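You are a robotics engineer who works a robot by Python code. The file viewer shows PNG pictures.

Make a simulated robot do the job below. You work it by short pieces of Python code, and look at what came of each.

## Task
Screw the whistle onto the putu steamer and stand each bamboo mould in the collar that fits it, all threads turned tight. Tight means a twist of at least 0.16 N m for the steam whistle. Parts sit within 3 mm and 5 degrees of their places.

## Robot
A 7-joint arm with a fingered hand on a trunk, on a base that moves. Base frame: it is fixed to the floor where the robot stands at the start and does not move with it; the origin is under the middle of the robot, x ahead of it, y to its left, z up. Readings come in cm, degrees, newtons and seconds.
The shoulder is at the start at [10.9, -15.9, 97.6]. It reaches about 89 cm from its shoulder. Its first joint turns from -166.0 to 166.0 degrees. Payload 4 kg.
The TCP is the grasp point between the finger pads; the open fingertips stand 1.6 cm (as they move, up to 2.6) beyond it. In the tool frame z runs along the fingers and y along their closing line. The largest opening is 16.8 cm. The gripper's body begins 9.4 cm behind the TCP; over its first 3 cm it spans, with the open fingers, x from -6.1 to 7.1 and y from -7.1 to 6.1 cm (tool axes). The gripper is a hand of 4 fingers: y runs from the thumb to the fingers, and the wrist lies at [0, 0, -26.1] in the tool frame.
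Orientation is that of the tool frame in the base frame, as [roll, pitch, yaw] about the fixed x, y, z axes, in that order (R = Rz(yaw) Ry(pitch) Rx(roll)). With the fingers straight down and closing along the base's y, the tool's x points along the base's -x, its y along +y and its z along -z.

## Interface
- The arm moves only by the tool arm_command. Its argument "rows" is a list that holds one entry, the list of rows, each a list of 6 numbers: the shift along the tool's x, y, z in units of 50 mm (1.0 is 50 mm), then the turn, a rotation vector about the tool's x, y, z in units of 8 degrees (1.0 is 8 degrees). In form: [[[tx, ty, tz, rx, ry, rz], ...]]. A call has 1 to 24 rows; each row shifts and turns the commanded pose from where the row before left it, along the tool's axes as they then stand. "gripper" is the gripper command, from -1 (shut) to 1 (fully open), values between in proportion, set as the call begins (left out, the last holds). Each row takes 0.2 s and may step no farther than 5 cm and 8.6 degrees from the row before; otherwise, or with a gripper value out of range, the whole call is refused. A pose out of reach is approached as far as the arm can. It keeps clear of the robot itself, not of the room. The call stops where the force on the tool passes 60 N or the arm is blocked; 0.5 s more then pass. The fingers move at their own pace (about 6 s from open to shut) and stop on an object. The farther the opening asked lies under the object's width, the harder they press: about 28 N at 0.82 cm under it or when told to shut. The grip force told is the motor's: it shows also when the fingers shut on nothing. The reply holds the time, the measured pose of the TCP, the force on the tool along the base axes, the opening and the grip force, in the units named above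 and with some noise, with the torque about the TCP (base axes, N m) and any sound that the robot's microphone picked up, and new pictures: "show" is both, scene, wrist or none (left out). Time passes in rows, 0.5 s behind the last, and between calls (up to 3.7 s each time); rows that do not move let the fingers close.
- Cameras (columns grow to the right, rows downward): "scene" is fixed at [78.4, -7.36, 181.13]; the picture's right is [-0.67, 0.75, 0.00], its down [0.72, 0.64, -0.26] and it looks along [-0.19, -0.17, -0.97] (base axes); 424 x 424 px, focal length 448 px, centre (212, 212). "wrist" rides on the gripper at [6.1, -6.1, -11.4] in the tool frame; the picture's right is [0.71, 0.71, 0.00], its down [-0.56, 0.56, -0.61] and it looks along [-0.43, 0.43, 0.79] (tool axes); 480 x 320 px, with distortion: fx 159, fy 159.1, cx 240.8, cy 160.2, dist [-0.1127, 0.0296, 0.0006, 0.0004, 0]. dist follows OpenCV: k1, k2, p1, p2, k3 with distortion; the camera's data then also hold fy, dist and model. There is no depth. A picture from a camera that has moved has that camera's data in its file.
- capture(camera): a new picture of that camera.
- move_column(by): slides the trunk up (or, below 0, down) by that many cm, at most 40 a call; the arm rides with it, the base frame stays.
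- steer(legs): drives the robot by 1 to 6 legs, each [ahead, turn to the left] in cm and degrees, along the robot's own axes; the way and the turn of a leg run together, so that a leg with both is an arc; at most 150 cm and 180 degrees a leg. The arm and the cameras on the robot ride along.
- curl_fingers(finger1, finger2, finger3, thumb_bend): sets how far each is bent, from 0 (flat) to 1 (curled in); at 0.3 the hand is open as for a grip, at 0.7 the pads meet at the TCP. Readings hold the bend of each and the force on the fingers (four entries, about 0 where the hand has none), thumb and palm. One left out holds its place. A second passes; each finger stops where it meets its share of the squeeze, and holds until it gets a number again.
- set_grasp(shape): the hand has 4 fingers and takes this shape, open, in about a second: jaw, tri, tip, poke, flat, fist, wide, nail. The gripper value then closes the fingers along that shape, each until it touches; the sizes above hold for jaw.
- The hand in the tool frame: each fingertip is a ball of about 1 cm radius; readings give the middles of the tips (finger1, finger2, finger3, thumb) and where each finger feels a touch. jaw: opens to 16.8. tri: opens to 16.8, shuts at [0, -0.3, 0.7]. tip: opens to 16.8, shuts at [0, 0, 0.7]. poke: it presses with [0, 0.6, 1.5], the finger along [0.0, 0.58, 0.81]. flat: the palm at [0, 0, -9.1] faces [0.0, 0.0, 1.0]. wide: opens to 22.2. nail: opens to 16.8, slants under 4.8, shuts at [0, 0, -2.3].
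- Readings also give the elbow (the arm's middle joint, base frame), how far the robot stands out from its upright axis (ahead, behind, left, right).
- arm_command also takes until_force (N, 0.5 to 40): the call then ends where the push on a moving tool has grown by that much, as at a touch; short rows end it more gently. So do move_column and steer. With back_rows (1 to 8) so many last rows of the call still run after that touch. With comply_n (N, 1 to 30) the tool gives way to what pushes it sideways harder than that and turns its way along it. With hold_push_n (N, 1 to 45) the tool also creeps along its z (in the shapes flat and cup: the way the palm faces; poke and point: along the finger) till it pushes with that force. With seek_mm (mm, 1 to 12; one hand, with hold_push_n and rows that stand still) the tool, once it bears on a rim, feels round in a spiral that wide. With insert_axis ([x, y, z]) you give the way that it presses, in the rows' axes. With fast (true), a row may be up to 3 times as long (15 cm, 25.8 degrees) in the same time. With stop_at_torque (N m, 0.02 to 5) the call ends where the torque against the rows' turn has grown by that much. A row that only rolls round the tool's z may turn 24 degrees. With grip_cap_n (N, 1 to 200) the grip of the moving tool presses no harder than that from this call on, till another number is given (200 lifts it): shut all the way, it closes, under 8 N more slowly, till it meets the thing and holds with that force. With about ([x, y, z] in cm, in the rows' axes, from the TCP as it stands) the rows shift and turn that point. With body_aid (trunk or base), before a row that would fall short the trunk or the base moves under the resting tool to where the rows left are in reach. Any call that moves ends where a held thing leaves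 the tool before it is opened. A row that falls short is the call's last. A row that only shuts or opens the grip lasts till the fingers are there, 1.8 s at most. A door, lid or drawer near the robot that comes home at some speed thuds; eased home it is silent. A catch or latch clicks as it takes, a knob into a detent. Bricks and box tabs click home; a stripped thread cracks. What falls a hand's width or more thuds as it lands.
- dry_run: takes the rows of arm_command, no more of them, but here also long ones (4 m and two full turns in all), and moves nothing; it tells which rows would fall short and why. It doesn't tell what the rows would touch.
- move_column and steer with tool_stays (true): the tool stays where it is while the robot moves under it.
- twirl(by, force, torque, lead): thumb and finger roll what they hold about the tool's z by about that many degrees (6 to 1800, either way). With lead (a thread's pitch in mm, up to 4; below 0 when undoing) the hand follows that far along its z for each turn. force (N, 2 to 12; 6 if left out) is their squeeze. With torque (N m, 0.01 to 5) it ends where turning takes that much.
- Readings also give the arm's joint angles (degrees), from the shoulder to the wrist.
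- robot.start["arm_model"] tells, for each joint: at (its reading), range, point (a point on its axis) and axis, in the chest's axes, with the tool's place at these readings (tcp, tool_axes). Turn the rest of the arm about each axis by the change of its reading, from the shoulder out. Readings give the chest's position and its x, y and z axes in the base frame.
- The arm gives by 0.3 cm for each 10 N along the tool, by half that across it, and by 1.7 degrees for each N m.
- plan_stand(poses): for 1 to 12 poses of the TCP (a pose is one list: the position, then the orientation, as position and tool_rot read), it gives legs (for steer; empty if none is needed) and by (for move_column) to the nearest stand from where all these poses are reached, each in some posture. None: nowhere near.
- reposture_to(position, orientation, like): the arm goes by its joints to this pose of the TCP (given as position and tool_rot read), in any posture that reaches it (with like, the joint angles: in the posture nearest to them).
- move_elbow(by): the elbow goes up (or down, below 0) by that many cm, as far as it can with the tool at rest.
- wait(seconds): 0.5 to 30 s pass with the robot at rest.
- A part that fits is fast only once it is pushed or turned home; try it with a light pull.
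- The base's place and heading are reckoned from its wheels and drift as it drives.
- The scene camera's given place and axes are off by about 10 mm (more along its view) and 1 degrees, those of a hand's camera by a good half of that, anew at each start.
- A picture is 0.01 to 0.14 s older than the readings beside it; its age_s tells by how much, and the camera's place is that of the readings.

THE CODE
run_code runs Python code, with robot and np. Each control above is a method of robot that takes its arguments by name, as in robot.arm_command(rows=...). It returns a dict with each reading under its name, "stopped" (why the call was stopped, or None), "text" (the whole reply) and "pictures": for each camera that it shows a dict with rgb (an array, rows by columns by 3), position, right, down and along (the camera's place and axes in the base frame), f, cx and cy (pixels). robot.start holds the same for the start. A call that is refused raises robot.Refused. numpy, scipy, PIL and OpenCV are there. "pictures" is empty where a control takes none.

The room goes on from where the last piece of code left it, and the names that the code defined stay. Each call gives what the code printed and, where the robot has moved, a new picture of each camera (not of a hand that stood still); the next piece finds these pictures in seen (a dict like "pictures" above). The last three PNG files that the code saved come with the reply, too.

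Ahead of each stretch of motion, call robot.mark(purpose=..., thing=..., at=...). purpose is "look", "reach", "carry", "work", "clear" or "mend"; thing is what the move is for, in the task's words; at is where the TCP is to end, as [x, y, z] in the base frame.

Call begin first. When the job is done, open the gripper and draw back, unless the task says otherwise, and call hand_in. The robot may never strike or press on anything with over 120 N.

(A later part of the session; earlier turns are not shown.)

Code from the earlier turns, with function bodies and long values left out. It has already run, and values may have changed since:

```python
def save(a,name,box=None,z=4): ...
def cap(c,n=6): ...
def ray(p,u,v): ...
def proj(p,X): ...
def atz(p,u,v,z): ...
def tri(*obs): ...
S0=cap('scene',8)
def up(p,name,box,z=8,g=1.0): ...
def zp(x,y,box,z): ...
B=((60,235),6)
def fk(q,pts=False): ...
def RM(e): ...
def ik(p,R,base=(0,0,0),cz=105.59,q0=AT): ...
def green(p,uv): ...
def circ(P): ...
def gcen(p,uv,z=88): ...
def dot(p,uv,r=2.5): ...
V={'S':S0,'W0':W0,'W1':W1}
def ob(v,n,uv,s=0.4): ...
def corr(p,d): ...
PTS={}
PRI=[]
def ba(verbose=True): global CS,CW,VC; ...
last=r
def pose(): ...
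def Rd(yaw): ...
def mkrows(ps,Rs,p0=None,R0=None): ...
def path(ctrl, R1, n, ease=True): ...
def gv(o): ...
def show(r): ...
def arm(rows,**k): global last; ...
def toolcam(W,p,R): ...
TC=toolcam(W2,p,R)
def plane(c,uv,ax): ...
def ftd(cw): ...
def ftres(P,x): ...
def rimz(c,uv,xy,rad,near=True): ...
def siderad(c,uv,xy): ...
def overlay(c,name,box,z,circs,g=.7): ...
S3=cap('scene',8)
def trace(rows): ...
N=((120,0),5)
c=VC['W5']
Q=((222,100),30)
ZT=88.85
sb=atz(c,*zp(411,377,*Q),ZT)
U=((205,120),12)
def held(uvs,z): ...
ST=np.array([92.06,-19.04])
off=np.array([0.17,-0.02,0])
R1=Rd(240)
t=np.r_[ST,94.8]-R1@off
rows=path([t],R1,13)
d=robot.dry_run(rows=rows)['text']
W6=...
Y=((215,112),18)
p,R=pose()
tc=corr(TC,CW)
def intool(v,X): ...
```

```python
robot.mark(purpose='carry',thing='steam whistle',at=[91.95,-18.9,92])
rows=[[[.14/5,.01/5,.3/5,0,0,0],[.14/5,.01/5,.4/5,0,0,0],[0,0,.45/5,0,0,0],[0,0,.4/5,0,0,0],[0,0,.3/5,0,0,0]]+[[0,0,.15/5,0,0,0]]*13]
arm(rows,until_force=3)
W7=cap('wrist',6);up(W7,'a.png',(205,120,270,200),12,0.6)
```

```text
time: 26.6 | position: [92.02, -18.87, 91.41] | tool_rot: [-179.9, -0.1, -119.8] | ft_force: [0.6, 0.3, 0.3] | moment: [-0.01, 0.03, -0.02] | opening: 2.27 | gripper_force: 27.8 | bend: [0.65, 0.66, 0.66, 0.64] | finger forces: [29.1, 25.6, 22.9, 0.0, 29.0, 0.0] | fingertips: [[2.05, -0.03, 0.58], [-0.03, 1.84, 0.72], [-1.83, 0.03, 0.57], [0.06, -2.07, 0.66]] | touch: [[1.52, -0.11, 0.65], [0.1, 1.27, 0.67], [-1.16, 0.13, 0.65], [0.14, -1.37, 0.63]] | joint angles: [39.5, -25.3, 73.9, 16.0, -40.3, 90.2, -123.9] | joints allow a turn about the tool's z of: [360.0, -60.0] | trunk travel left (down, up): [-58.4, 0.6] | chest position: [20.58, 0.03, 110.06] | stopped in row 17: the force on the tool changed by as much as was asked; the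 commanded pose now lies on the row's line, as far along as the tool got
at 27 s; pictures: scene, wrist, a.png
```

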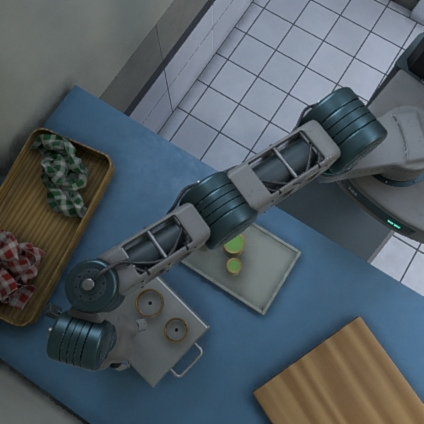

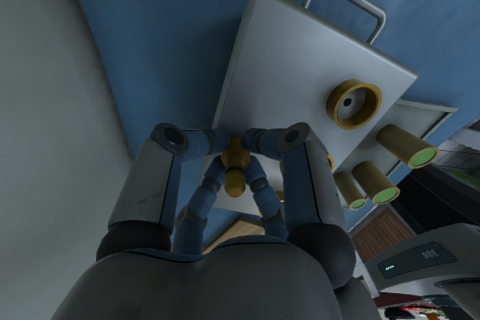

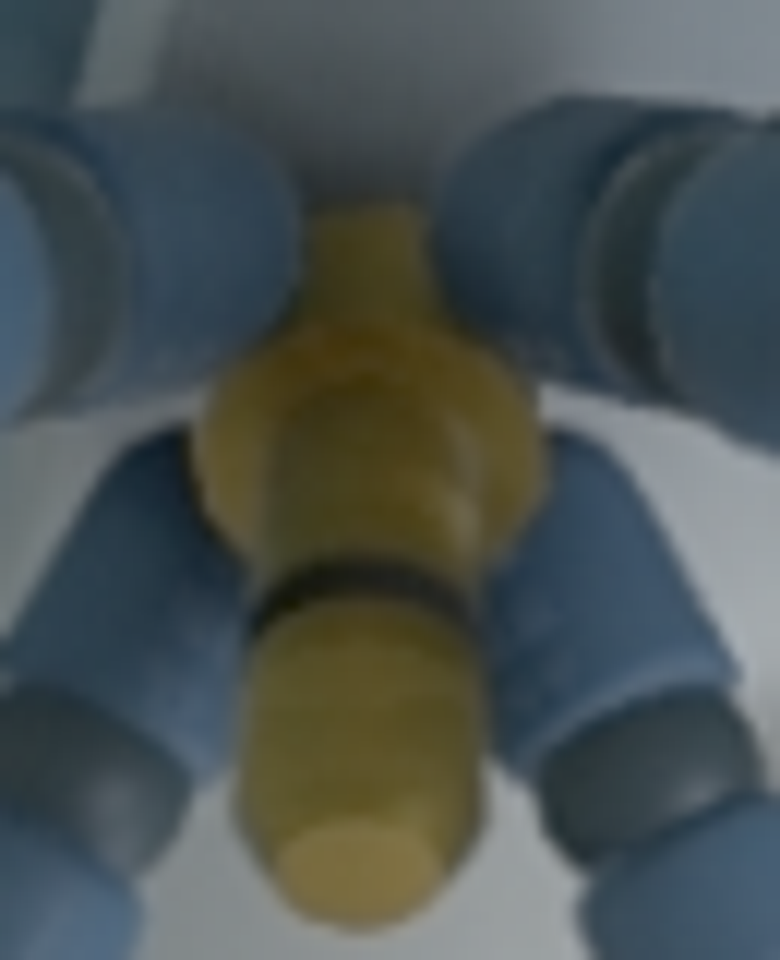

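```python
robot.mark(purpose='work',thing='steam whistle',at=[92,-18.9,91.1])
try:
    arm([[[0,0,0,0,0,2.25]]*19],hold_push_n=3,stop_at_torque=0.15,grip_cap_n=9,about=[0.13,-0.05,0])
except robot.Refused as e: print('refused',e)
W8=cap('wrist',6);up(W8,'a.png',(205,120,270,200),12,0.6)
```

```text
time: 30.9 | position: [91.85, -19.04, 91.29] | tool_rot: [-180.0, -0.2, -88.6] | ft_force: [1.6, -0.2, 2.9] | moment: [0.0, -0.01, 0.04] | opening: 2.23 | gripper_force: 8.9 | bend: [0.65, 0.65, 0.65, 0.65] | finger forces: [10.1, 9.1, 6.3, 0.0, 9.7, 0.0] | fingertips: [[2.05, -0.03, 0.58], [0.08, 2.07, 0.7], [-1.99, -0.04, 0.59], [0.06, -2.1, 0.69]] | touch: [[1.42, -0.07, 0.52], [0.07, 1.36, 0.69], [-1.29, 0.08, 0.66], [-0.13, -1.42, 0.68]] | joint angles: [13.8, -4.1, 73.9, 16.2, 60.6, 89.8, 108.4] | out of reach, approached as far as the arm can: row 19 (row 19: joint 7 at its end (1 is at the shoulder); short by 0.0 cm and 14.0 degrees) | joints allow a turn about the tool's z of: [60.0, -360.0] | trunk travel left (down, up): [-58.4, 0.6] | chest position: [20.58, 0.03, 110.06]
at 31 s; pictures: scene, wrist, a.png
```

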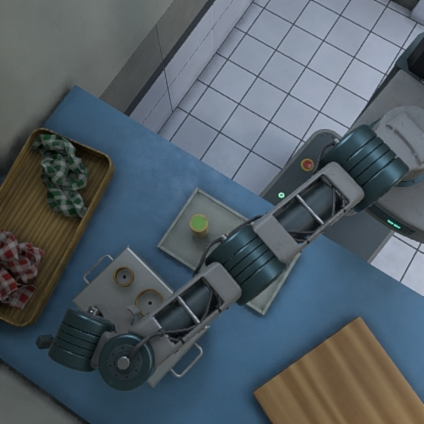

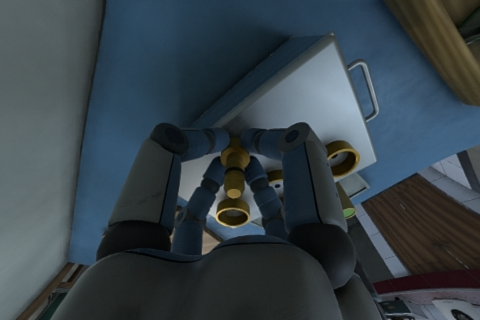

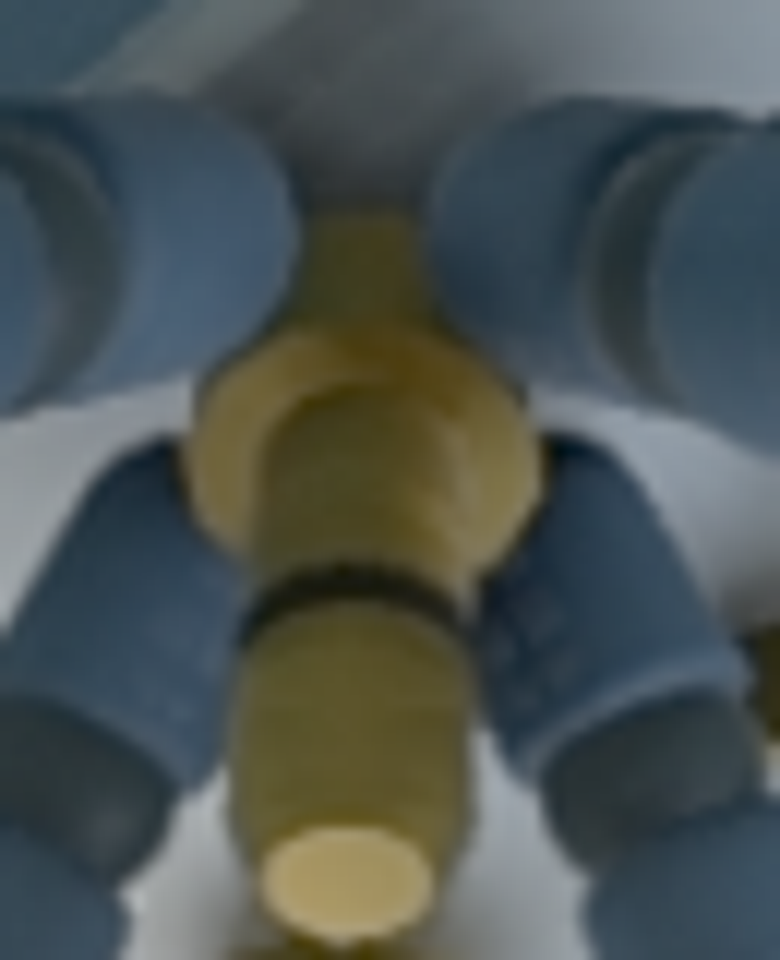

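```python
def chk():
    S=cap('scene',3);print('steamer shift px',np.array(dot(S,zp(386,251,*B),3.5))-dot(S0,zp(386,251,*B),3.5))
chk()
robot.mark(purpose='work',thing='steam whistle',at=[91.9,-19.0,91.2])
arm([[[0]*6]],gripper=gv(3.6))
if last['opening']>3.2:
    arm([[[0,0,0,0,0,-3]]*14])
W9=cap('wrist',6);up(W9,'a.png',(205,120,270,200),12,0.6)
```

```text
steamer shift px [-0.04  0.07]
time: 32.7 | position: [91.86, -19.04, 91.27] | tool_rot: [-180.0, -0.2, -88.6] | ft_force: [-0.9, -0.8, 0.4] | mean force: [0.35, 0.21, 0.73] | moment: [0.0, 0.0, 0.02] | opening: 3.64 | gripper_force: 0.0 | bend: [0.61, 0.61, 0.62, 0.62] | finger forces: [0.0, 0.1, 0.0, 0.1, 0.0, 0.0] | fingertips: [[2.81, -0.08, 0.62], [0.05, 2.69, 0.54], [-2.72, 0.02, 0.55], [-0.02, -2.84, 0.71]] | joint angles: [13.9, -4.3, 73.9, 16.2, 60.6, 89.8, 108.4] | joints allow a turn about the tool's z of: [60.0, -360.0] | trunk travel left (down, up): [-58.4, 0.6] | chest position: [20.58, 0.02, 110.06]
time: 36.1 | position: [91.95, -19.04, 91.23] | tool_rot: [-179.8, -0.4, -112.0] | ft_force: [0.7, 0.1, -1.0] | moment: [0.02, 0.01, -0.02] | opening: 3.64 | gripper_force: 0.0 | bend: [0.61, 0.62, 0.62, 0.62] | finger forces: [0.0, 0.1, 0.0, 0.1, 0.0, 0.1] | fingertips: [[2.81, -0.08, 0.62], [0.05, 2.69, 0.54], [-2.72, 0.02, 0.55], [-0.02, -2.84, 0.71]] | joint angles: [45.4, -34.5, 75.2, 13.9, -26.7, 91.0, -142.3] | joints allow a turn about the tool's z of: [360.0, -50.0] | trunk travel left (down, up): [-58.4, 0.6] | chest position: [20.59, 0.03, 110.05]
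at 36 s; pictures: scene, wrist, a.png
```

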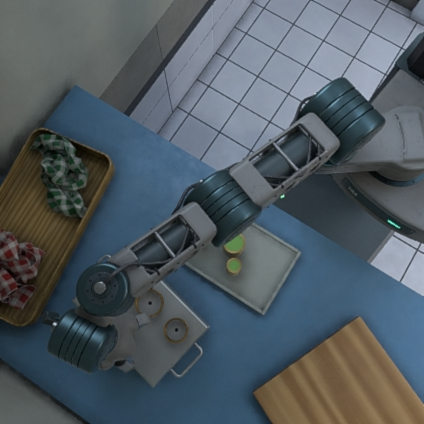

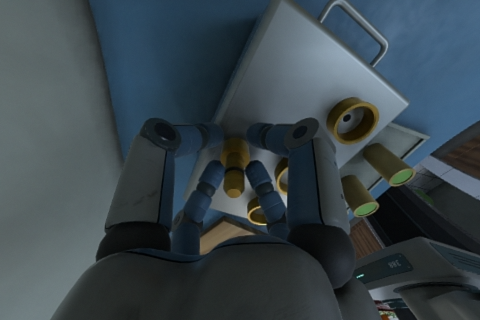

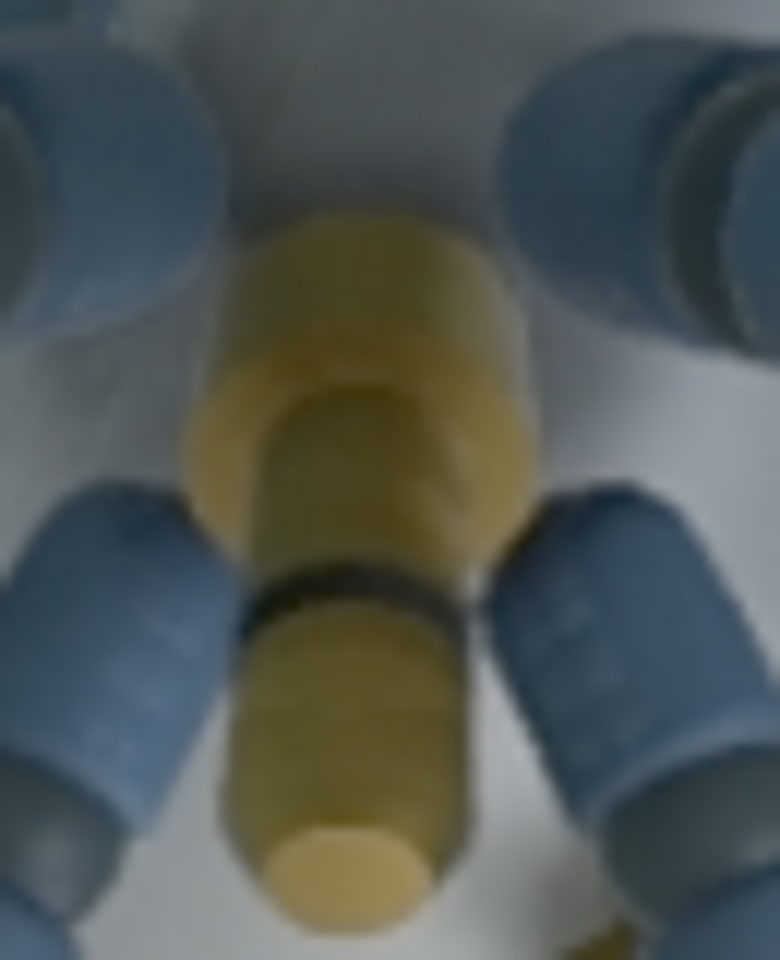

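```python
robot.mark(purpose='work',thing='steam whistle',at=[91.9,-19.0,91.3])
arm([[[0,0,-.2/5,0,0,0]]+[[0]*6]*2],gripper=-1,grip_cap_n=9)
if last['gripper_force']>5:
    arm([[[0,0,0,0,0,2.25]]*18],hold_push_n=3,stop_at_torque=0.15)
W9=cap('wrist',6);up(W9,'a.png',(205,120,270,200),12,0.6)
```

```text
time: 37.2 | position: [92.01, -18.93, 91.29] | tool_rot: [-179.9, -0.3, -112.4] | ft_force: [3.3, -1.4, 0.7] | mean force: [1.54, -0.56, 0.46] | moment: [-0.05, -0.03, 0.03] | opening: 2.39 | gripper_force: 8.6 | bend: [0.64, 0.65, 0.65, 0.65] | finger forces: [3.0, 2.4, 2.5, 0.1, 5.3, 0.0] | fingertips: [[2.26, -0.07, 0.61], [-0.01, 2.08, 0.62], [-2.0, 0.04, 0.62], [0.01, -2.15, 0.77]] | touch: [[1.4, 0.0, 0.69], [0.08, 1.36, 0.56], [-1.24, -0.02, 0.51], [0.06, -1.43, 0.7]] | joint angles: [45.5, -34.5, 74.5, 14.7, -26.5, 90.8, -142.1] | joints allow a turn about the tool's z of: [360.0, -50.0] | trunk travel left (down, up): [-58.4, 0.6] | chest position: [20.61, 0.01, 110.05]
time: 41.5 | position: [91.89, -18.95, 91.26] | tool_rot: [-179.7, -0.1, -76.1] | ft_force: [5.0, -0.5, 2.6] | moment: [-0.02, -0.11, 0.03] | opening: 2.2 | gripper_force: 9.2 | bend: [0.65, 0.65, 0.65, 0.66] | finger forces: [9.2, 7.2, 6.0, 0.1, 12.1, 0.1] | fingertips: [[2.15, -0.01, 0.56], [-0.01, 2.08, 0.62], [-2.0, 0.04, 0.62], [0.05, -2.01, 0.65]] | touch: [[1.53, -0.04, 0.63], [0.2, 1.38, 0.6], [-1.22, 0.12, 0.55], [-0.05, -1.32, 0.73]] | joint angles: [11.9, -1.7, 74.3, 15.4, 61.3, 90.0, 94.6] | joints allow a turn about the tool's z of: [70.0, -360.0] | trunk travel left (down, up): [-58.4, 0.6] | chest position: [20.61, 0.02, 110.05]
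at 42 s; pictures: scene, wrist, a.png
```

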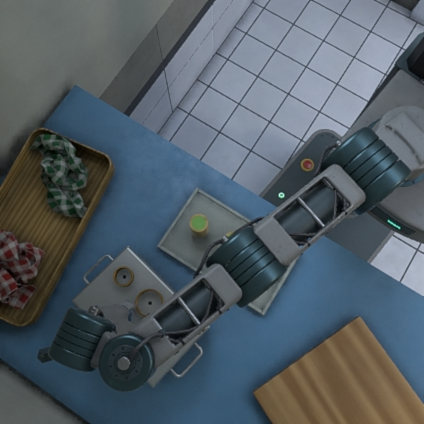

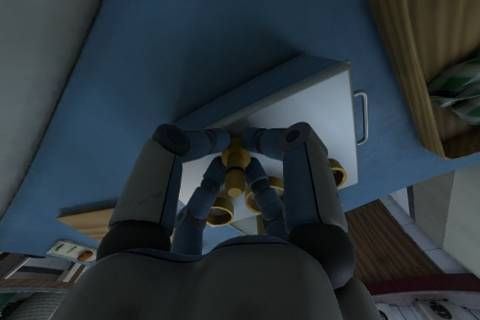

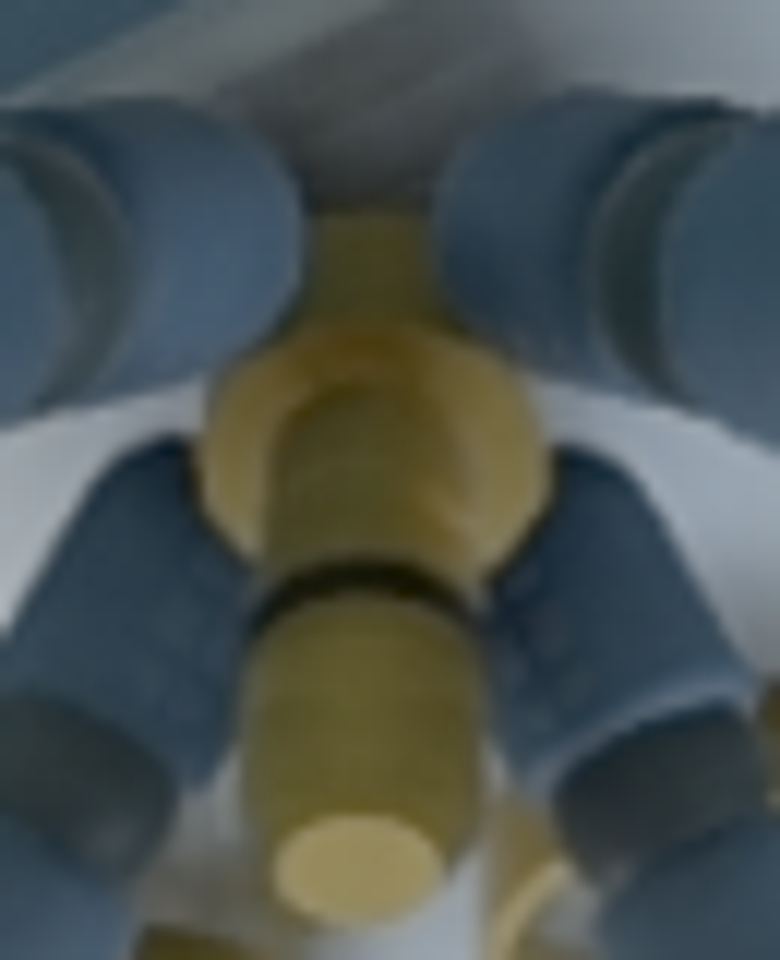

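```python
def stroke(dz=0.15,dxy=(0,0)):
    robot.mark(purpose='work',thing='steam whistle',at=[91.95,-19.0,91.2])
    arm([[[0]*6]],gripper=gv(3.6))
    if last['opening']<3.2: return
    arm([[[0,0,0,0,0,-324/14/8]]*14])
    if last['stopped']: return
    p,R=pose();s=R.T@np.r_[dxy,dz]/5
    arm([[[float(s[0]),float(s[1]),float(s[2]),0,0,0]]+[[0]*6]*2],gripper=-1,grip_cap_n=9)
    if last['gripper_force']>5:
        arm([[[0,0,0,0,0,2.25]]*18],hold_push_n=3,stop_at_torque=0.15)
stroke(0.15)
W10=cap('wrist',6);up(W10,'a.png',(205,120,270,200),12,0.6)
```

```text
time: 42.9 | position: [91.88, -18.94, 91.23] | tool_rot: [-179.8, -0.1, -76.1] | ft_force: [-0.5, -0.2, -0.5] | mean force: [0.54, -0.14, 0.76] | moment: [0.03, 0.0, 0.01] | opening: 3.85 | gripper_force: 0.1 | bend: [0.61, 0.61, 0.62, 0.61] | finger forces: [0.0, 0.1, 0.1, 0.1, 0.0, 0.1] | fingertips: [[2.76, -0.06, 0.69], [0.08, 2.86, 0.66], [-2.69, 0.04, 0.59], [-0.01, -2.77, 0.67]] | joint angles: [11.9, -1.7, 74.3, 15.4, 61.1, 90.0, 94.8] | joints allow a turn about the tool's z of: [70.0, -360.0] | trunk travel left (down, up): [-58.4, 0.6] | chest position: [20.58, 0.02, 110.05]
time: 46.2 | position: [91.84, -18.97, 91.23] | tool_rot: [-179.9, -0.2, -112.1] | ft_force: [0.7, 0.2, 0.0] | moment: [0.0, 0.0, 0.0] | opening: 3.85 | gripper_force: 0.0 | bend: [0.62, 0.61, 0.62, 0.61] | finger forces: [0.1, 0.0, 0.1, 0.0, 0.1, 0.0] | fingertips: [[2.6, -0.02, 0.68], [0.08, 2.86, 0.66], [-2.69, 0.04, 0.59], [-0.01, -2.77, 0.67]] | joint angles: [47.5, -41.1, 68.0, 27.8, 3.1, 84.2, -167.5] | joints allow a turn about the tool's z of: [360.0, -50.0] | trunk travel left (down, up): [-58.4, 0.6] | chest position: [20.52, -0.1, 110.06]
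time: 47.2 | position: [91.98, -18.92, 91.33] | tool_rot: [-179.8, -0.4, -112.5] | ft_force: [0.0, 0.3, -0.3] | mean force: [-0.36, -0.4, 0.16] | moment: [-0.03, 0.03, 0.0] | opening: 2.59 | gripper_force: 3.3 | bend: [0.64, 0.64, 0.65, 0.63] | finger forces: [0.5, 0.2, 1.1, 0.1, 0.2, 0.0] | fingertips: [[2.34, 0.03, 0.64], [0.02, 2.08, 0.67], [-2.07, -0.05, 0.69], [0.02, -2.28, 0.7]] | touch: [[1.47, -0.11, 0.72], -, [-1.25, 0.1, 0.7], -] | joint angles: [47.5, -41.0, 67.8, 27.8, 3.4, 84.3, -167.3] | joints allow a turn about the tool's z of: [360.0, -50.0] | trunk travel left (down, up): [-58.4, 0.6] | chest position: [20.52, -0.1, 110.07]
at 47 s; pictures: scene, wrist, a.png
```

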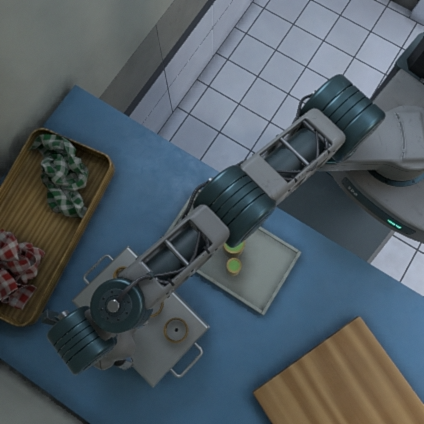

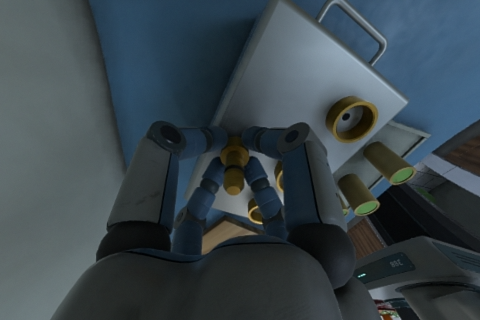

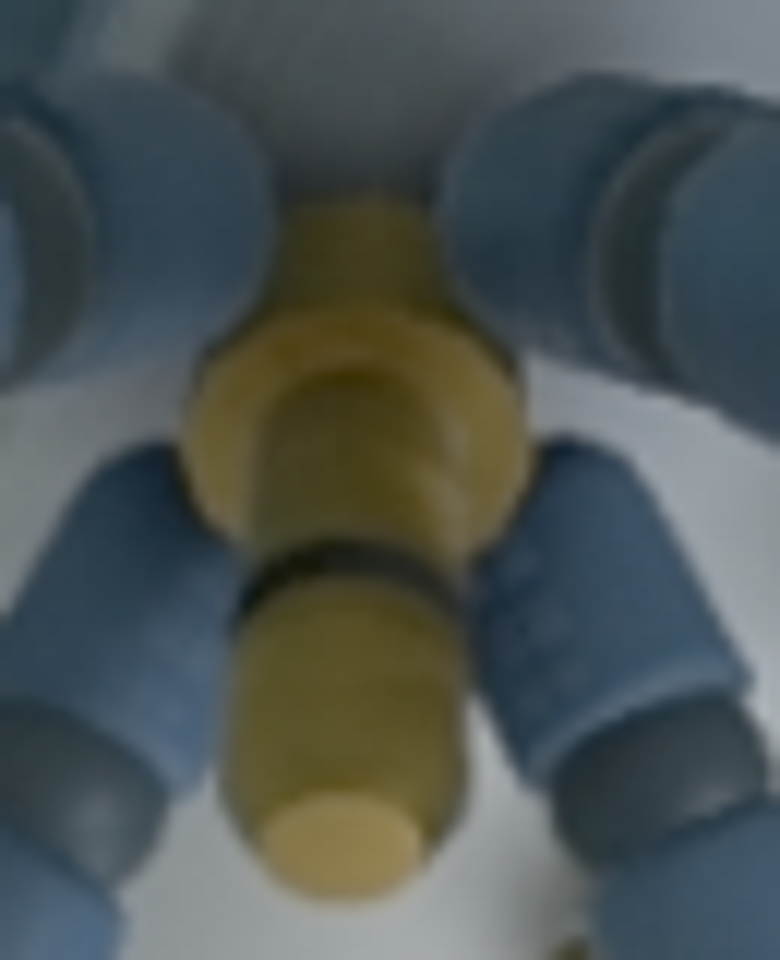

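```python
robot.mark(purpose='work',thing='steam whistle',at=[91.95,-19.0,91.2])
arm([[[0]*6]+[[0,0,0,0,0,2.25]]*18],hold_push_n=3,stop_at_torque=0.15)
W11=cap('wrist',6);up(W11,'a.png',(205,120,270,200),12,0.6)
```

```text
time: 51.5 | position: [91.82, -19.01, 91.1] | tool_rot: [179.9, 0.0, -76.6] | ft_force: [-0.4, -1.5, 3.5] | moment: [-0.02, 0.01, 0.03] | opening: 2.51 | gripper_force: 8.8 | bend: [0.65, 0.66, 0.66, 0.63] | finger forces: [9.5, 9.6, 7.4, 0.0, 7.9, 0.1] | fingertips: [[2.14, -0.03, 0.64], [-0.03, 1.8, 0.55], [-1.92, -0.08, 0.51], [-0.05, -2.12, 0.56]] | touch: [[1.38, -0.04, 0.55], [0.03, 1.15, 0.58], [-1.24, 0.05, 0.62], [0.03, -1.4, 0.55]] | joint angles: [33.6, -22.9, 56.8, 48.9, 0.3, 74.5, 155.5] | joints allow a turn about the tool's z of: [20.0, -360.0] | trunk travel left (down, up): [-58.4, 0.6] | chest position: [20.5, -0.11, 110.07]
at 51 s; pictures: scene, wrist, a.png
```

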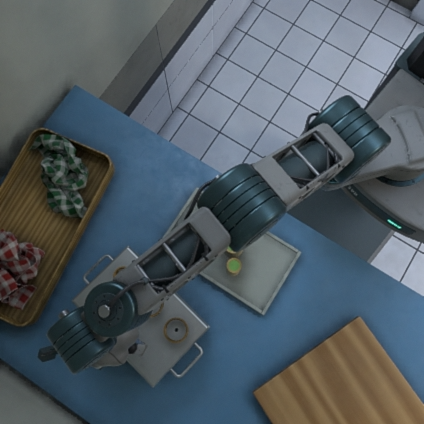

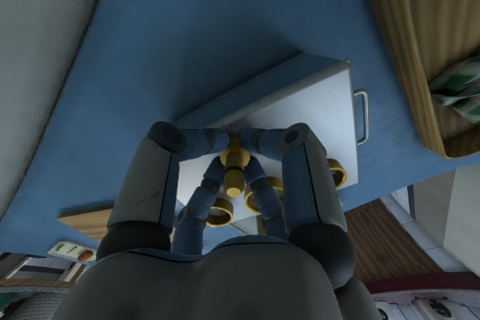

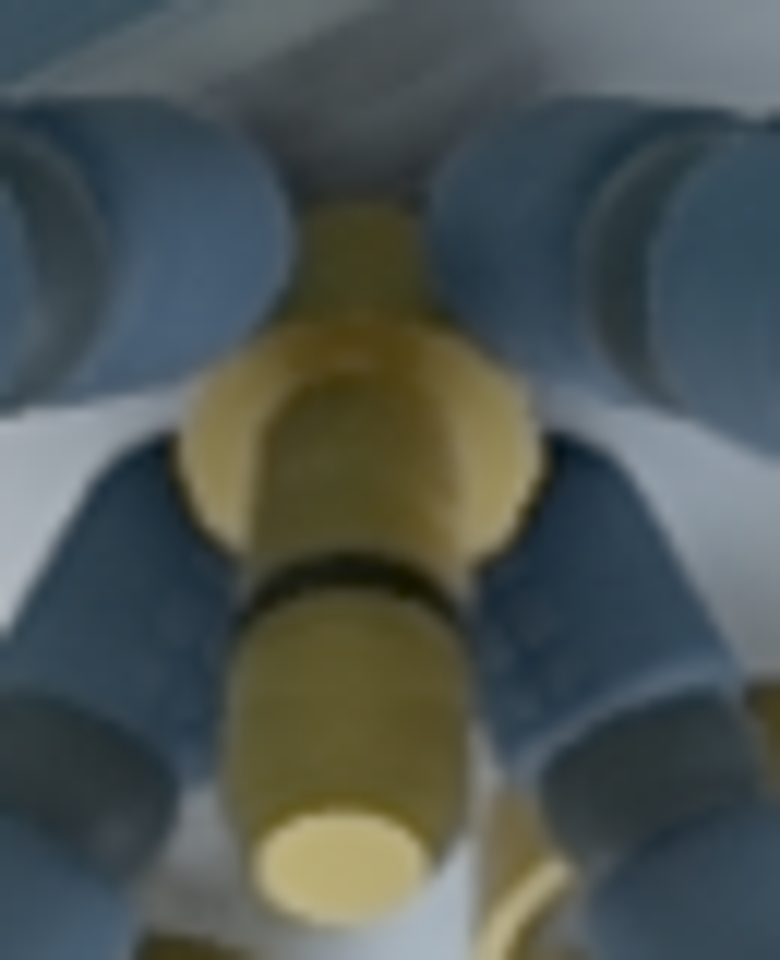

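```python
def stroke(dz=0.1,dxy=(0,0),rate=2.25,n=18):
    robot.mark(purpose='work',thing='steam whistle',at=[91.9,-19.0,91.0])
    arm([[[0]*6]],gripper=gv(3.5))
    if last['opening']<3.2: return
    arm([[[0,0,0,0,0,-324/14/8]]*14])
    if last['stopped']: return
    p,R=pose();s=R.T@np.r_[dxy,dz]/5
    arm([[[float(s[0]),float(s[1]),float(s[2]),0,0,0]]+[[0]*6]*3],gripper=-1,grip_cap_n=9)
    if last['gripper_force']>2:
        arm([[[0,0,0,0,0,rate]]*n],hold_push_n=3,stop_at_torque=0.15)
stroke(0.1)
W12=cap('wrist',6);up(W12,'a.png',(205,120,270,200),12,0.6)
```

```text
time: 52.8 | position: [91.87, -19.1, 90.91] | tool_rot: [179.9, -0.1, -76.1] | ft_force: [-0.5, 0.7, -1.3] | mean force: [0.0, -0.77, 1.35] | moment: [-0.01, -0.02, -0.01] | opening: 3.44 | gripper_force: 0.2 | bend: [0.62, 0.62, 0.62, 0.61] | finger forces: [0.1, 0.0, 0.1, 0.1, 0.0, 0.0] | fingertips: [[2.65, 0.03, 0.71], [0.08, 2.54, 0.65], [-2.63, 0.0, 0.54], [0.04, -2.72, 0.61]] | joint angles: [33.7, -23.1, 56.9, 48.9, 0.3, 74.3, 155.2] | joints allow a turn about the tool's z of: [20.0, -360.0] | trunk travel left (down, up): [-58.4, 0.6] | chest position: [20.53, -0.1, 110.07]
time: 56.1 | position: [91.95, -18.98, 90.87] | tool_rot: [-179.9, -0.1, -112.0] | ft_force: [0.3, 0.8, 0.6] | moment: [-0.04, 0.01, -0.01] | opening: 3.45 | gripper_force: 0.0 | bend: [0.62, 0.62, 0.62, 0.62] | finger forces: [0.1, 0.0, 0.0, 0.0, 0.1, 0.1] | fingertips: [[2.65, 0.03, 0.71], [-0.01, 2.69, 0.62], [-2.73, 0.0, 0.54], [0.0, -2.72, 0.71]] | joint angles: [46.8, -39.8, 65.8, 32.2, 1.3, 81.8, -166.4] | joints allow a turn about the tool's z of: [340.0, -50.0] | trunk travel left (down, up): [-58.4, 0.6] | chest position: [20.61, -0.02, 109.93]
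time: 57.8 | position: [92.01, -19.03, 91.11] | tool_rot: [-179.8, -0.2, -112.1] | ft_force: [2.5, -1.8, 0.1] | mean force: [1.21, -1.11, -0.16] | moment: [-0.01, -0.06, -0.01] | opening: 2.17 | gripper_force: 9.2 | bend: [0.65, 0.65, 0.65, 0.65] | finger forces: [7.8, 7.9, 7.0, 0.0, 11.0, 0.0] | fingertips: [[1.99, -0.02, 0.73], [0.03, 2.0, 0.7], [-1.97, 0.08, 0.66], [0.0, -2.0, 0.75]] | touch: [[1.3, -0.02, 0.66], [0.05, 1.26, 0.63], [-1.32, 0.07, 0.59], [0.01, -1.36, 0.72]] | joint angles: [46.7, -39.7, 65.7, 32.2, 1.5, 81.8, -166.4] | joints allow a turn about the tool's z of: [340.0, -50.0] | trunk travel left (down, up): [-58.4, 0.6] | chest position: [20.61, -0.01, 109.93]
time: 61.9 | position: [91.75, -19.08, 90.85] | tool_rot: [-179.6, -0.4, -76.5] | ft_force: [0.5, -2.2, 2.3] | moment: [-0.01, -0.02, 0.01] | opening: 2.11 | gripper_force: 8.8 | bend: [0.65, 0.65, 0.65, 0.65] | finger forces: [9.6, 8.4, 7.6, 0.1, 11.3, 0.0] | fingertips: [[1.99, -0.02, 0.73], [0.03, 2.0, 0.7], [-1.97, 0.08, 0.66], [0.0, -2.0, 0.75]] | touch: [[1.27, -0.07, 0.67], [0.05, 1.21, 0.63], [-1.26, 0.01, 0.56], [0.02, -1.2, 0.67]] | joint angles: [21.1, -6.6, 52.9, 56.3, 0.5, 70.3, 151.5] | joints allow a turn about the tool's z of: [20.0, -330.0] | trunk travel left (down, up): [-58.4, 0.6] | chest position: [20.58, -0.01, 109.93]
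at 62 s; pictures: scene, wrist, a.png
```

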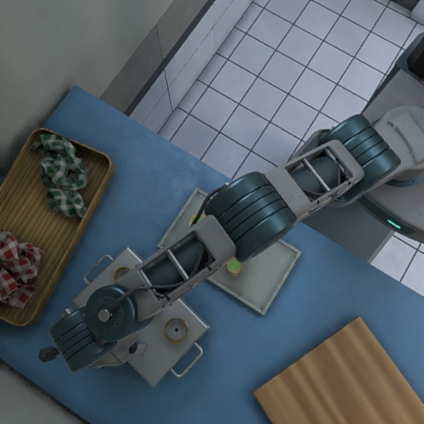

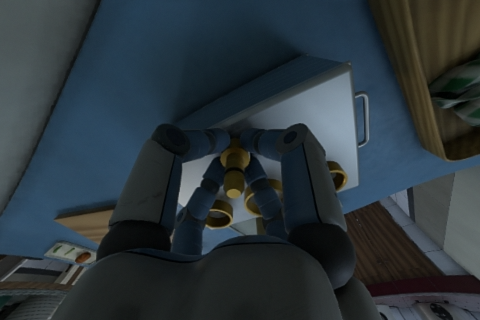

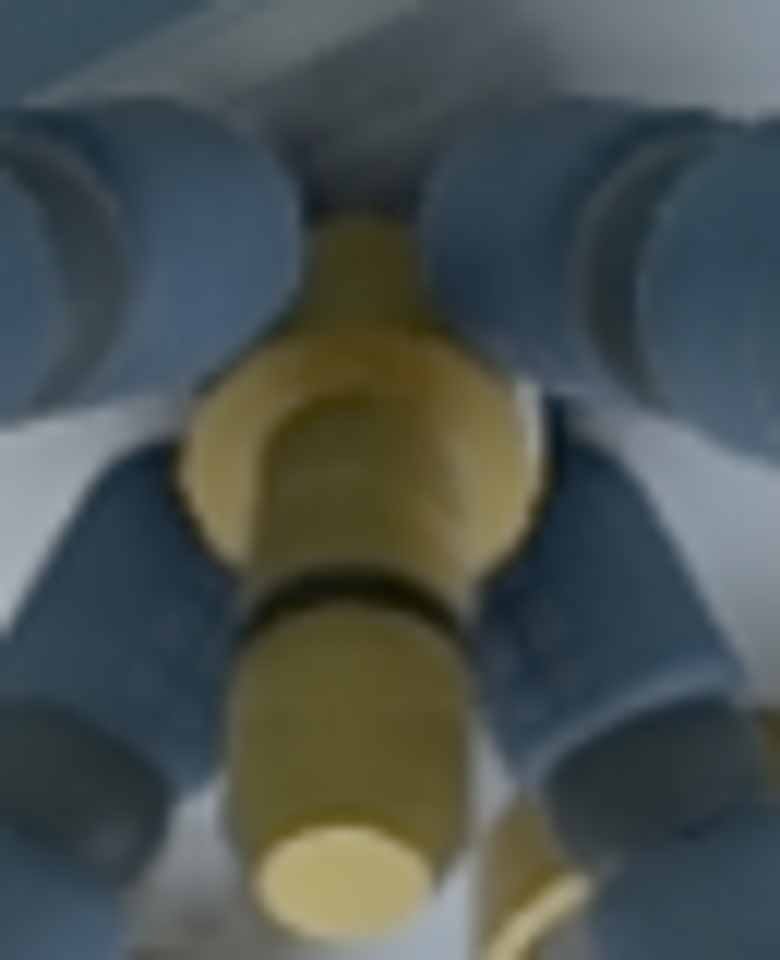

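```python
robot.mark(purpose='work',thing='steam whistle',at=[91.9,-19.05,91.0])
arm([[[0]*6]],gripper=gv(3.5))
if last['opening']>3.2:
    arm([[[0,0,-.4/5,0,0,-1]]+[[0,0,0,0,0,-3]]*12)
    arm([[[0]*6]*4],gripper=-1,grip_cap_n=9)
    if last['gripper_force']>2:
        arm([[[0,0,0,0,0,1.5]]*24],hold_push_n=2.5,stop_at_torque=0.15)
W13=cap('wrist',6);up(W13,'a.png',(205,120,270,200),12,0.6)
```

```text
Traceback (most recent call last):
  File "code30", line 4
    arm([[[0,0,-.4/5,0,0,-1]]+[[0,0,0,0,0,-3]]*12)
                                                 ^
SyntaxError: closing parenthesis ')' does not match opening parenthesis '['
at 62 s; pictures: none, as the robot has not moved
```

```python
robot.mark(purpose='work',thing='steam whistle',at=[91.9,-19.05,91.0])
arm([[[0]*6]],gripper=gv(3.5))
if last['opening']>3.2:
    arm([[[0,0,-.4/5,0,0,-1]]+[[0,0,0,0,0,-3]]*12])
    arm([[[0]*6]*4],gripper=-1,grip_cap_n=9)
    if last['gripper_force']>2:
        arm([[[0,0,0,0,0,1.5]]*24],hold_push_n=2.5,stop_at_torque=0.15)
W13=cap('wrist',6);up(W13,'a.png',(205,120,270,200),12,0.6)
```

```text
time: 63.2 | position: [91.87, -18.92, 90.67] | tool_rot: [-179.7, -0.3, -76.2] | ft_force: [-0.2, -0.7, -0.1] | mean force: [0.37, -0.59, 1.89] | moment: [-0.01, 0.0, -0.05] | opening: 3.65 | gripper_force: 9.2 | bend: [0.64, 0.64, 0.64, 0.61] | finger forces: [0.8, 0.3, 0.0, 0.1, 0.0, 0.1] | fingertips: [[2.28, -0.04, 0.5], [0.04, 2.24, 0.46], [-2.22, 0.05, 0.49], [-0.06, -2.43, 0.49]] | touch: [[1.37, -0.01, 0.58], -, -, -] | joint angles: [21.0, -6.5, 53.2, 56.0, 0.5, 70.5, 151.2] | joints allow a turn about the tool's z of: [20.0, -330.0] | trunk travel left (down, up): [-58.4, 0.6] | chest position: [20.59, 0.0, 109.92]
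time: 66.3 | position: [91.87, -19.02, 90.93] | tool_rot: [-179.5, 0.1, -139.7] | ft_force: [-0.5, 0.4, -0.1] | moment: [0.02, -0.01, 0.01] | opening: 3.36 | gripper_force: 0.0 | bend: [0.61, 0.61, 0.62, 0.62] | finger forces: [0.0, 0.0, 0.1, 0.0, 0.1, 0.1] | fingertips: [[2.72, 0.06, 0.64], [-0.03, 2.69, 0.67], [-2.75, 0.05, 0.66], [-0.02, -2.74, 0.7]] | joint angles: [41.8, -33.5, 60.8, 41.3, 0.4, 77.5, -139.0] | joints allow a turn about the tool's z of: [320.0, -30.0] | trunk travel left (down, up): [-58.4, 0.6] | chest position: [20.6, 0.01, 109.92]
time: 68.3 | position: [91.89, -19.0, 91.07] | tool_rot: [-179.8, 0.1, -140.1] | ft_force: [-0.2, -2.7, -0.2] | mean force: [0.37, -0.73, 0.18] | moment: [-0.06, -0.02, 0.02] | opening: 2.11 | gripper_force: 9.1 | bend: [0.65, 0.65, 0.65, 0.65] | finger forces: [8.5, 7.6, 7.4, 0.0, 9.7, 0.1] | fingertips: [[2.0, -0.05, 0.7], [-0.04, 1.97, 0.68], [-2.01, -0.05, 0.58], [0.0, -2.01, 0.71]] | touch: [[1.28, 0.06, 0.68], [-0.02, 1.28, 0.78], [-1.31, -0.18, 0.55], [0.15, -1.35, 0.68]] | joint angles: [41.9, -33.5, 60.8, 41.5, 0.7, 77.4, -138.9] | joints allow a turn about the tool's z of: [320.0, -30.0] | trunk travel left (down, up): [-58.4, 0.6] | chest position: [20.61, -0.03, 109.92]
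time: 71.5 | position: [91.98, -18.93, 90.97] | tool_rot: [179.8, 0.1, 74.1] | ft_force: [-0.4, -0.9, 0.7] | moment: [0.01, 0.01, -0.13] | opening: 2.11 | gripper_force: 8.8 | bend: [0.66, 0.65, 0.64, 0.65] | finger forces: [8.2, 8.0, 8.3, 0.0, 8.6, 0.0] | fingertips: [[1.88, 0.07, 0.66], [0.02, 2.13, 0.76], [-2.08, 0.02, 0.68], [0.0, -2.01, 0.71]] | touch: [[1.24, 0.09, 0.71], [-0.12, 1.46, 0.65], [-1.37, -0.09, 0.7], [0.12, -1.3, 0.68]] | joint angles: [28.6, -16.6, 54.7, 53.0, 0.8, 72.1, 3.2] | joints allow a turn about the tool's z of: [180.0, -220.0] | trunk travel left (down, up): [-58.4, 0.6] | chest position: [20.57, 0.0, 109.92] | stopped in row 14: the torque grew by the amount asked; the commanded pose is now the measured one
at 72 s; pictures: scene, wrist, a.png
```

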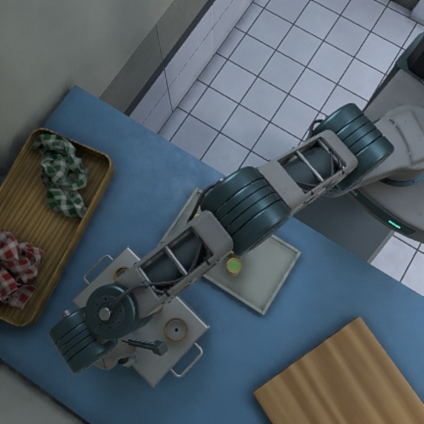

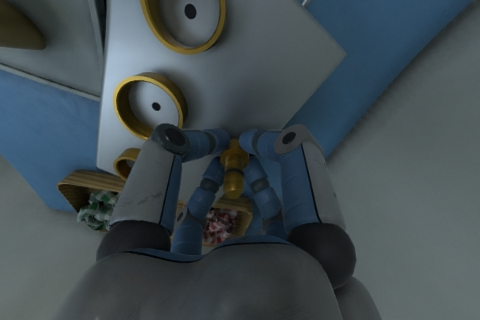

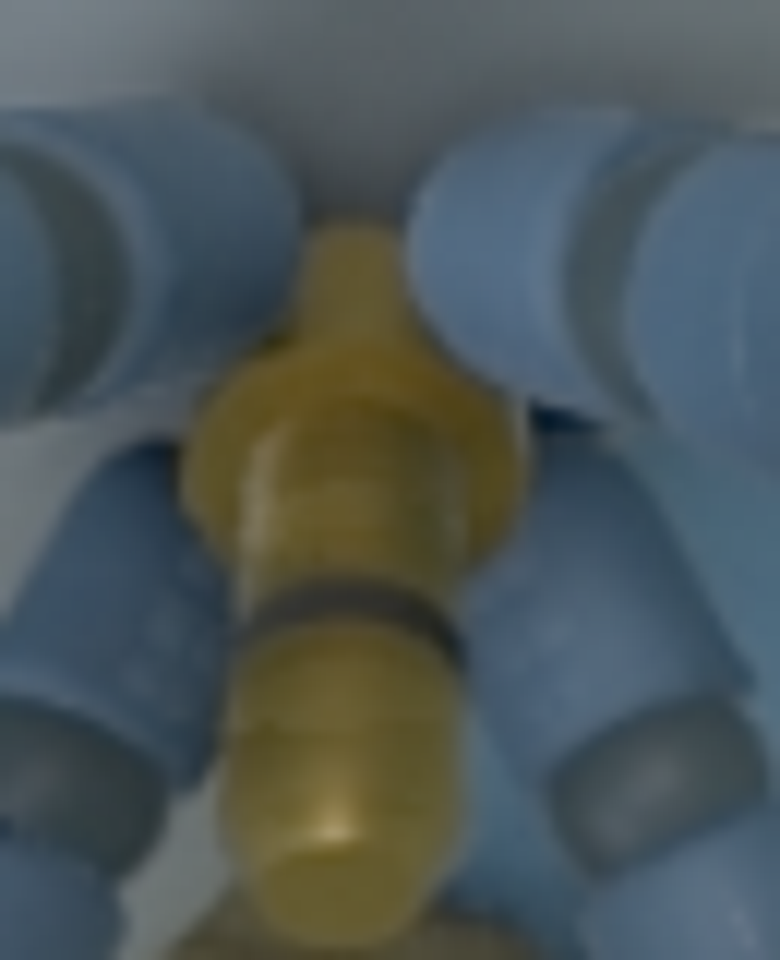

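```python
robot.mark(purpose='work',thing='steam whistle',at=[91.95,-18.95,90.95])
for i in range(7):
    mz=last['moment'][2]
    step=4 if mz<0 else (3 if mz<0.13 else 2)
    arm([[[0,0,0,0,0,step/3/8]]*3])
    if last['moment'][2]>=0.21 or last['stopped'] or 'sound' in last['text']: break
```

```text
time: 73.3 | position: [91.97, -18.95, 90.96] | tool_rot: [179.8, 0.2, 70.3] | ft_force: [-0.4, 2.6, -0.3] | moment: [-0.01, 0.02, 0.06] | opening: 2.16 | gripper_force: 8.8 | bend: [0.65, 0.65, 0.65, 0.65] | finger forces: [8.2, 9.4, 9.1, 0.0, 9.6, 0.0] | fingertips: [[1.85, 0.0, 0.68], [0.02, 2.13, 0.76], [-2.09, -0.02, 0.61], [0.0, -2.01, 0.71]] | touch: [[1.27, 0.1, 0.65], [-0.13, 1.38, 0.69], [-1.36, -0.09, 0.59], [0.11, -1.3, 0.74]] | joint angles: [28.2, -16.0, 54.6, 53.1, 0.8, 72.1, 6.7] | joints allow a turn about the tool's z of: [170.0, -180.0] | trunk travel left (down, up): [-58.4, 0.6] | chest position: [20.58, 0.02, 109.92]
time: 74.4 | position: [91.98, -18.95, 90.97] | tool_rot: [179.9, 0.1, 67.4] | ft_force: [-0.6, 3.2, 0.1] | moment: [0.03, -0.02, 0.16] | opening: 2.16 | gripper_force: 9.6 | bend: [0.65, 0.65, 0.65, 0.65] | finger forces: [8.1, 10.7, 9.3, 0.0, 10.0, 0.1] | fingertips: [[1.99, -0.06, 0.63], [0.02, 2.13, 0.76], [-2.09, -0.02, 0.61], [0.0, -2.01, 0.71]] | touch: [[1.24, 0.1, 0.65], [-0.17, 1.32, 0.65], [-1.37, -0.01, 0.6], [-0.02, -1.31, 0.76]] | joint angles: [27.7, -15.3, 54.8, 52.7, 0.3, 72.5, 9.8] | joints allow a turn about the tool's z of: [170.0, -180.0] | trunk travel left (down, up): [-58.4, 0.6] | chest position: [20.58, 0.03, 109.92]
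time: 75.5 | position: [91.99, -18.97, 90.96] | tool_rot: [179.8, 0.1, 65.6] | ft_force: [0.7, 3.2, 0.7] | moment: [0.04, -0.02, 0.22] | opening: 2.23 | gripper_force: 8.8 | bend: [0.65, 0.65, 0.65, 0.65] | finger forces: [7.8, 9.6, 8.9, 0.0, 8.6, 0.1] | fingertips: [[1.99, -0.06, 0.63], [-0.04, 2.04, 0.61], [-2.09, -0.02, 0.61], [-0.01, -2.0, 0.56]] | touch: [[1.26, 0.08, 0.68], [-0.1, 1.48, 0.53], [-1.39, -0.04, 0.63], [0.03, -1.3, 0.55]] | joint angles: [27.6, -15.2, 54.6, 53.2, 0.4, 72.1, 11.6] | joints allow a turn about the tool's z of: [170.0, -230.0] | trunk travel left (down, up): [-58.4, 0.6] | chest position: [20.58, 0.03, 109.92]
at 76 s; pictures: scene, wrist
```

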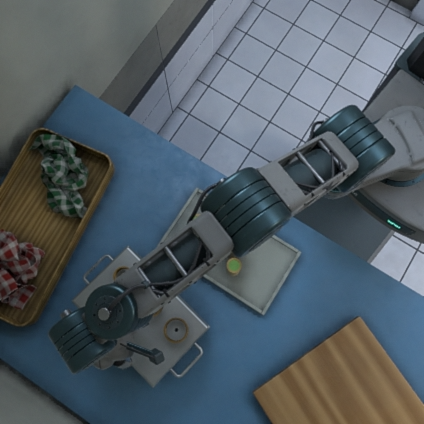

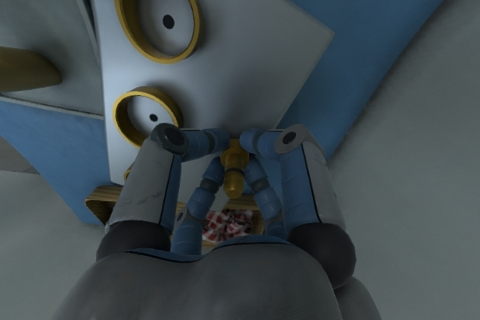

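```python
for i in range(2):
    last=robot.wait(seconds=0.5);print(last['moment'],last['ft_force'],last['stopped'])
print(last['text'])
W14=cap('wrist',8);P14=pose();up(W14,'a.png',(90,0,350,210),4,0.7);chk()
```

```text
[0.07, -0.03, 0.19] [-1.0, 3.1, 0.6] None
[0.06, 0.02, 0.19] [0.5, 2.5, 0.2] None
time: 76.5
position: [91.99, -18.98, 90.97]
tool_rot: [179.8, 0.1, 65.5]
ft_force: [0.5, 2.5, 0.2]
mean force: [0.15, 2.98, 0.31]
moment: [0.06, 0.02, 0.19]
opening: 2.22
gripper_force: 9.0
shape: jaw
bend: [0.65, 0.65, 0.65, 0.65]
finger forces: [7.8, 9.5, 9.0, 0.1, 8.6, 0.0]
fingertips: [[1.99, -0.06, 0.63], [-0.04, 2.04, 0.61], [-2.09, -0.02, 0.61], [-0.01, -2.0, 0.56]]
touch: [[1.28, 0.15, 0.67], [-0.05, 1.37, 0.62], [-1.33, 0.02, 0.64], [-0.01, -1.34, 0.66]]
joint angles: [27.6, -15.1, 54.6, 53.2, 0.4, 72.1, 11.6]
elbow: [64.34, -12.94, 122.35]
trunk travel left (down, up): [-58.4, 0.6]
robot x, y, heading: [20.6, 0.13, 0.1]
stands out: [78.2, 25.5, 26.7, 26.7]
chest position: [20.58, 0.03, 109.92]
chest axes: [[1.0, 0.0, 0.0], [0.0, 1.0, -0.0002], [0.0, 0.0002, 1.0]]
steamer shift px [-2.86  6.61]
at 77 s; pictures: scene, wrist, a.png
```

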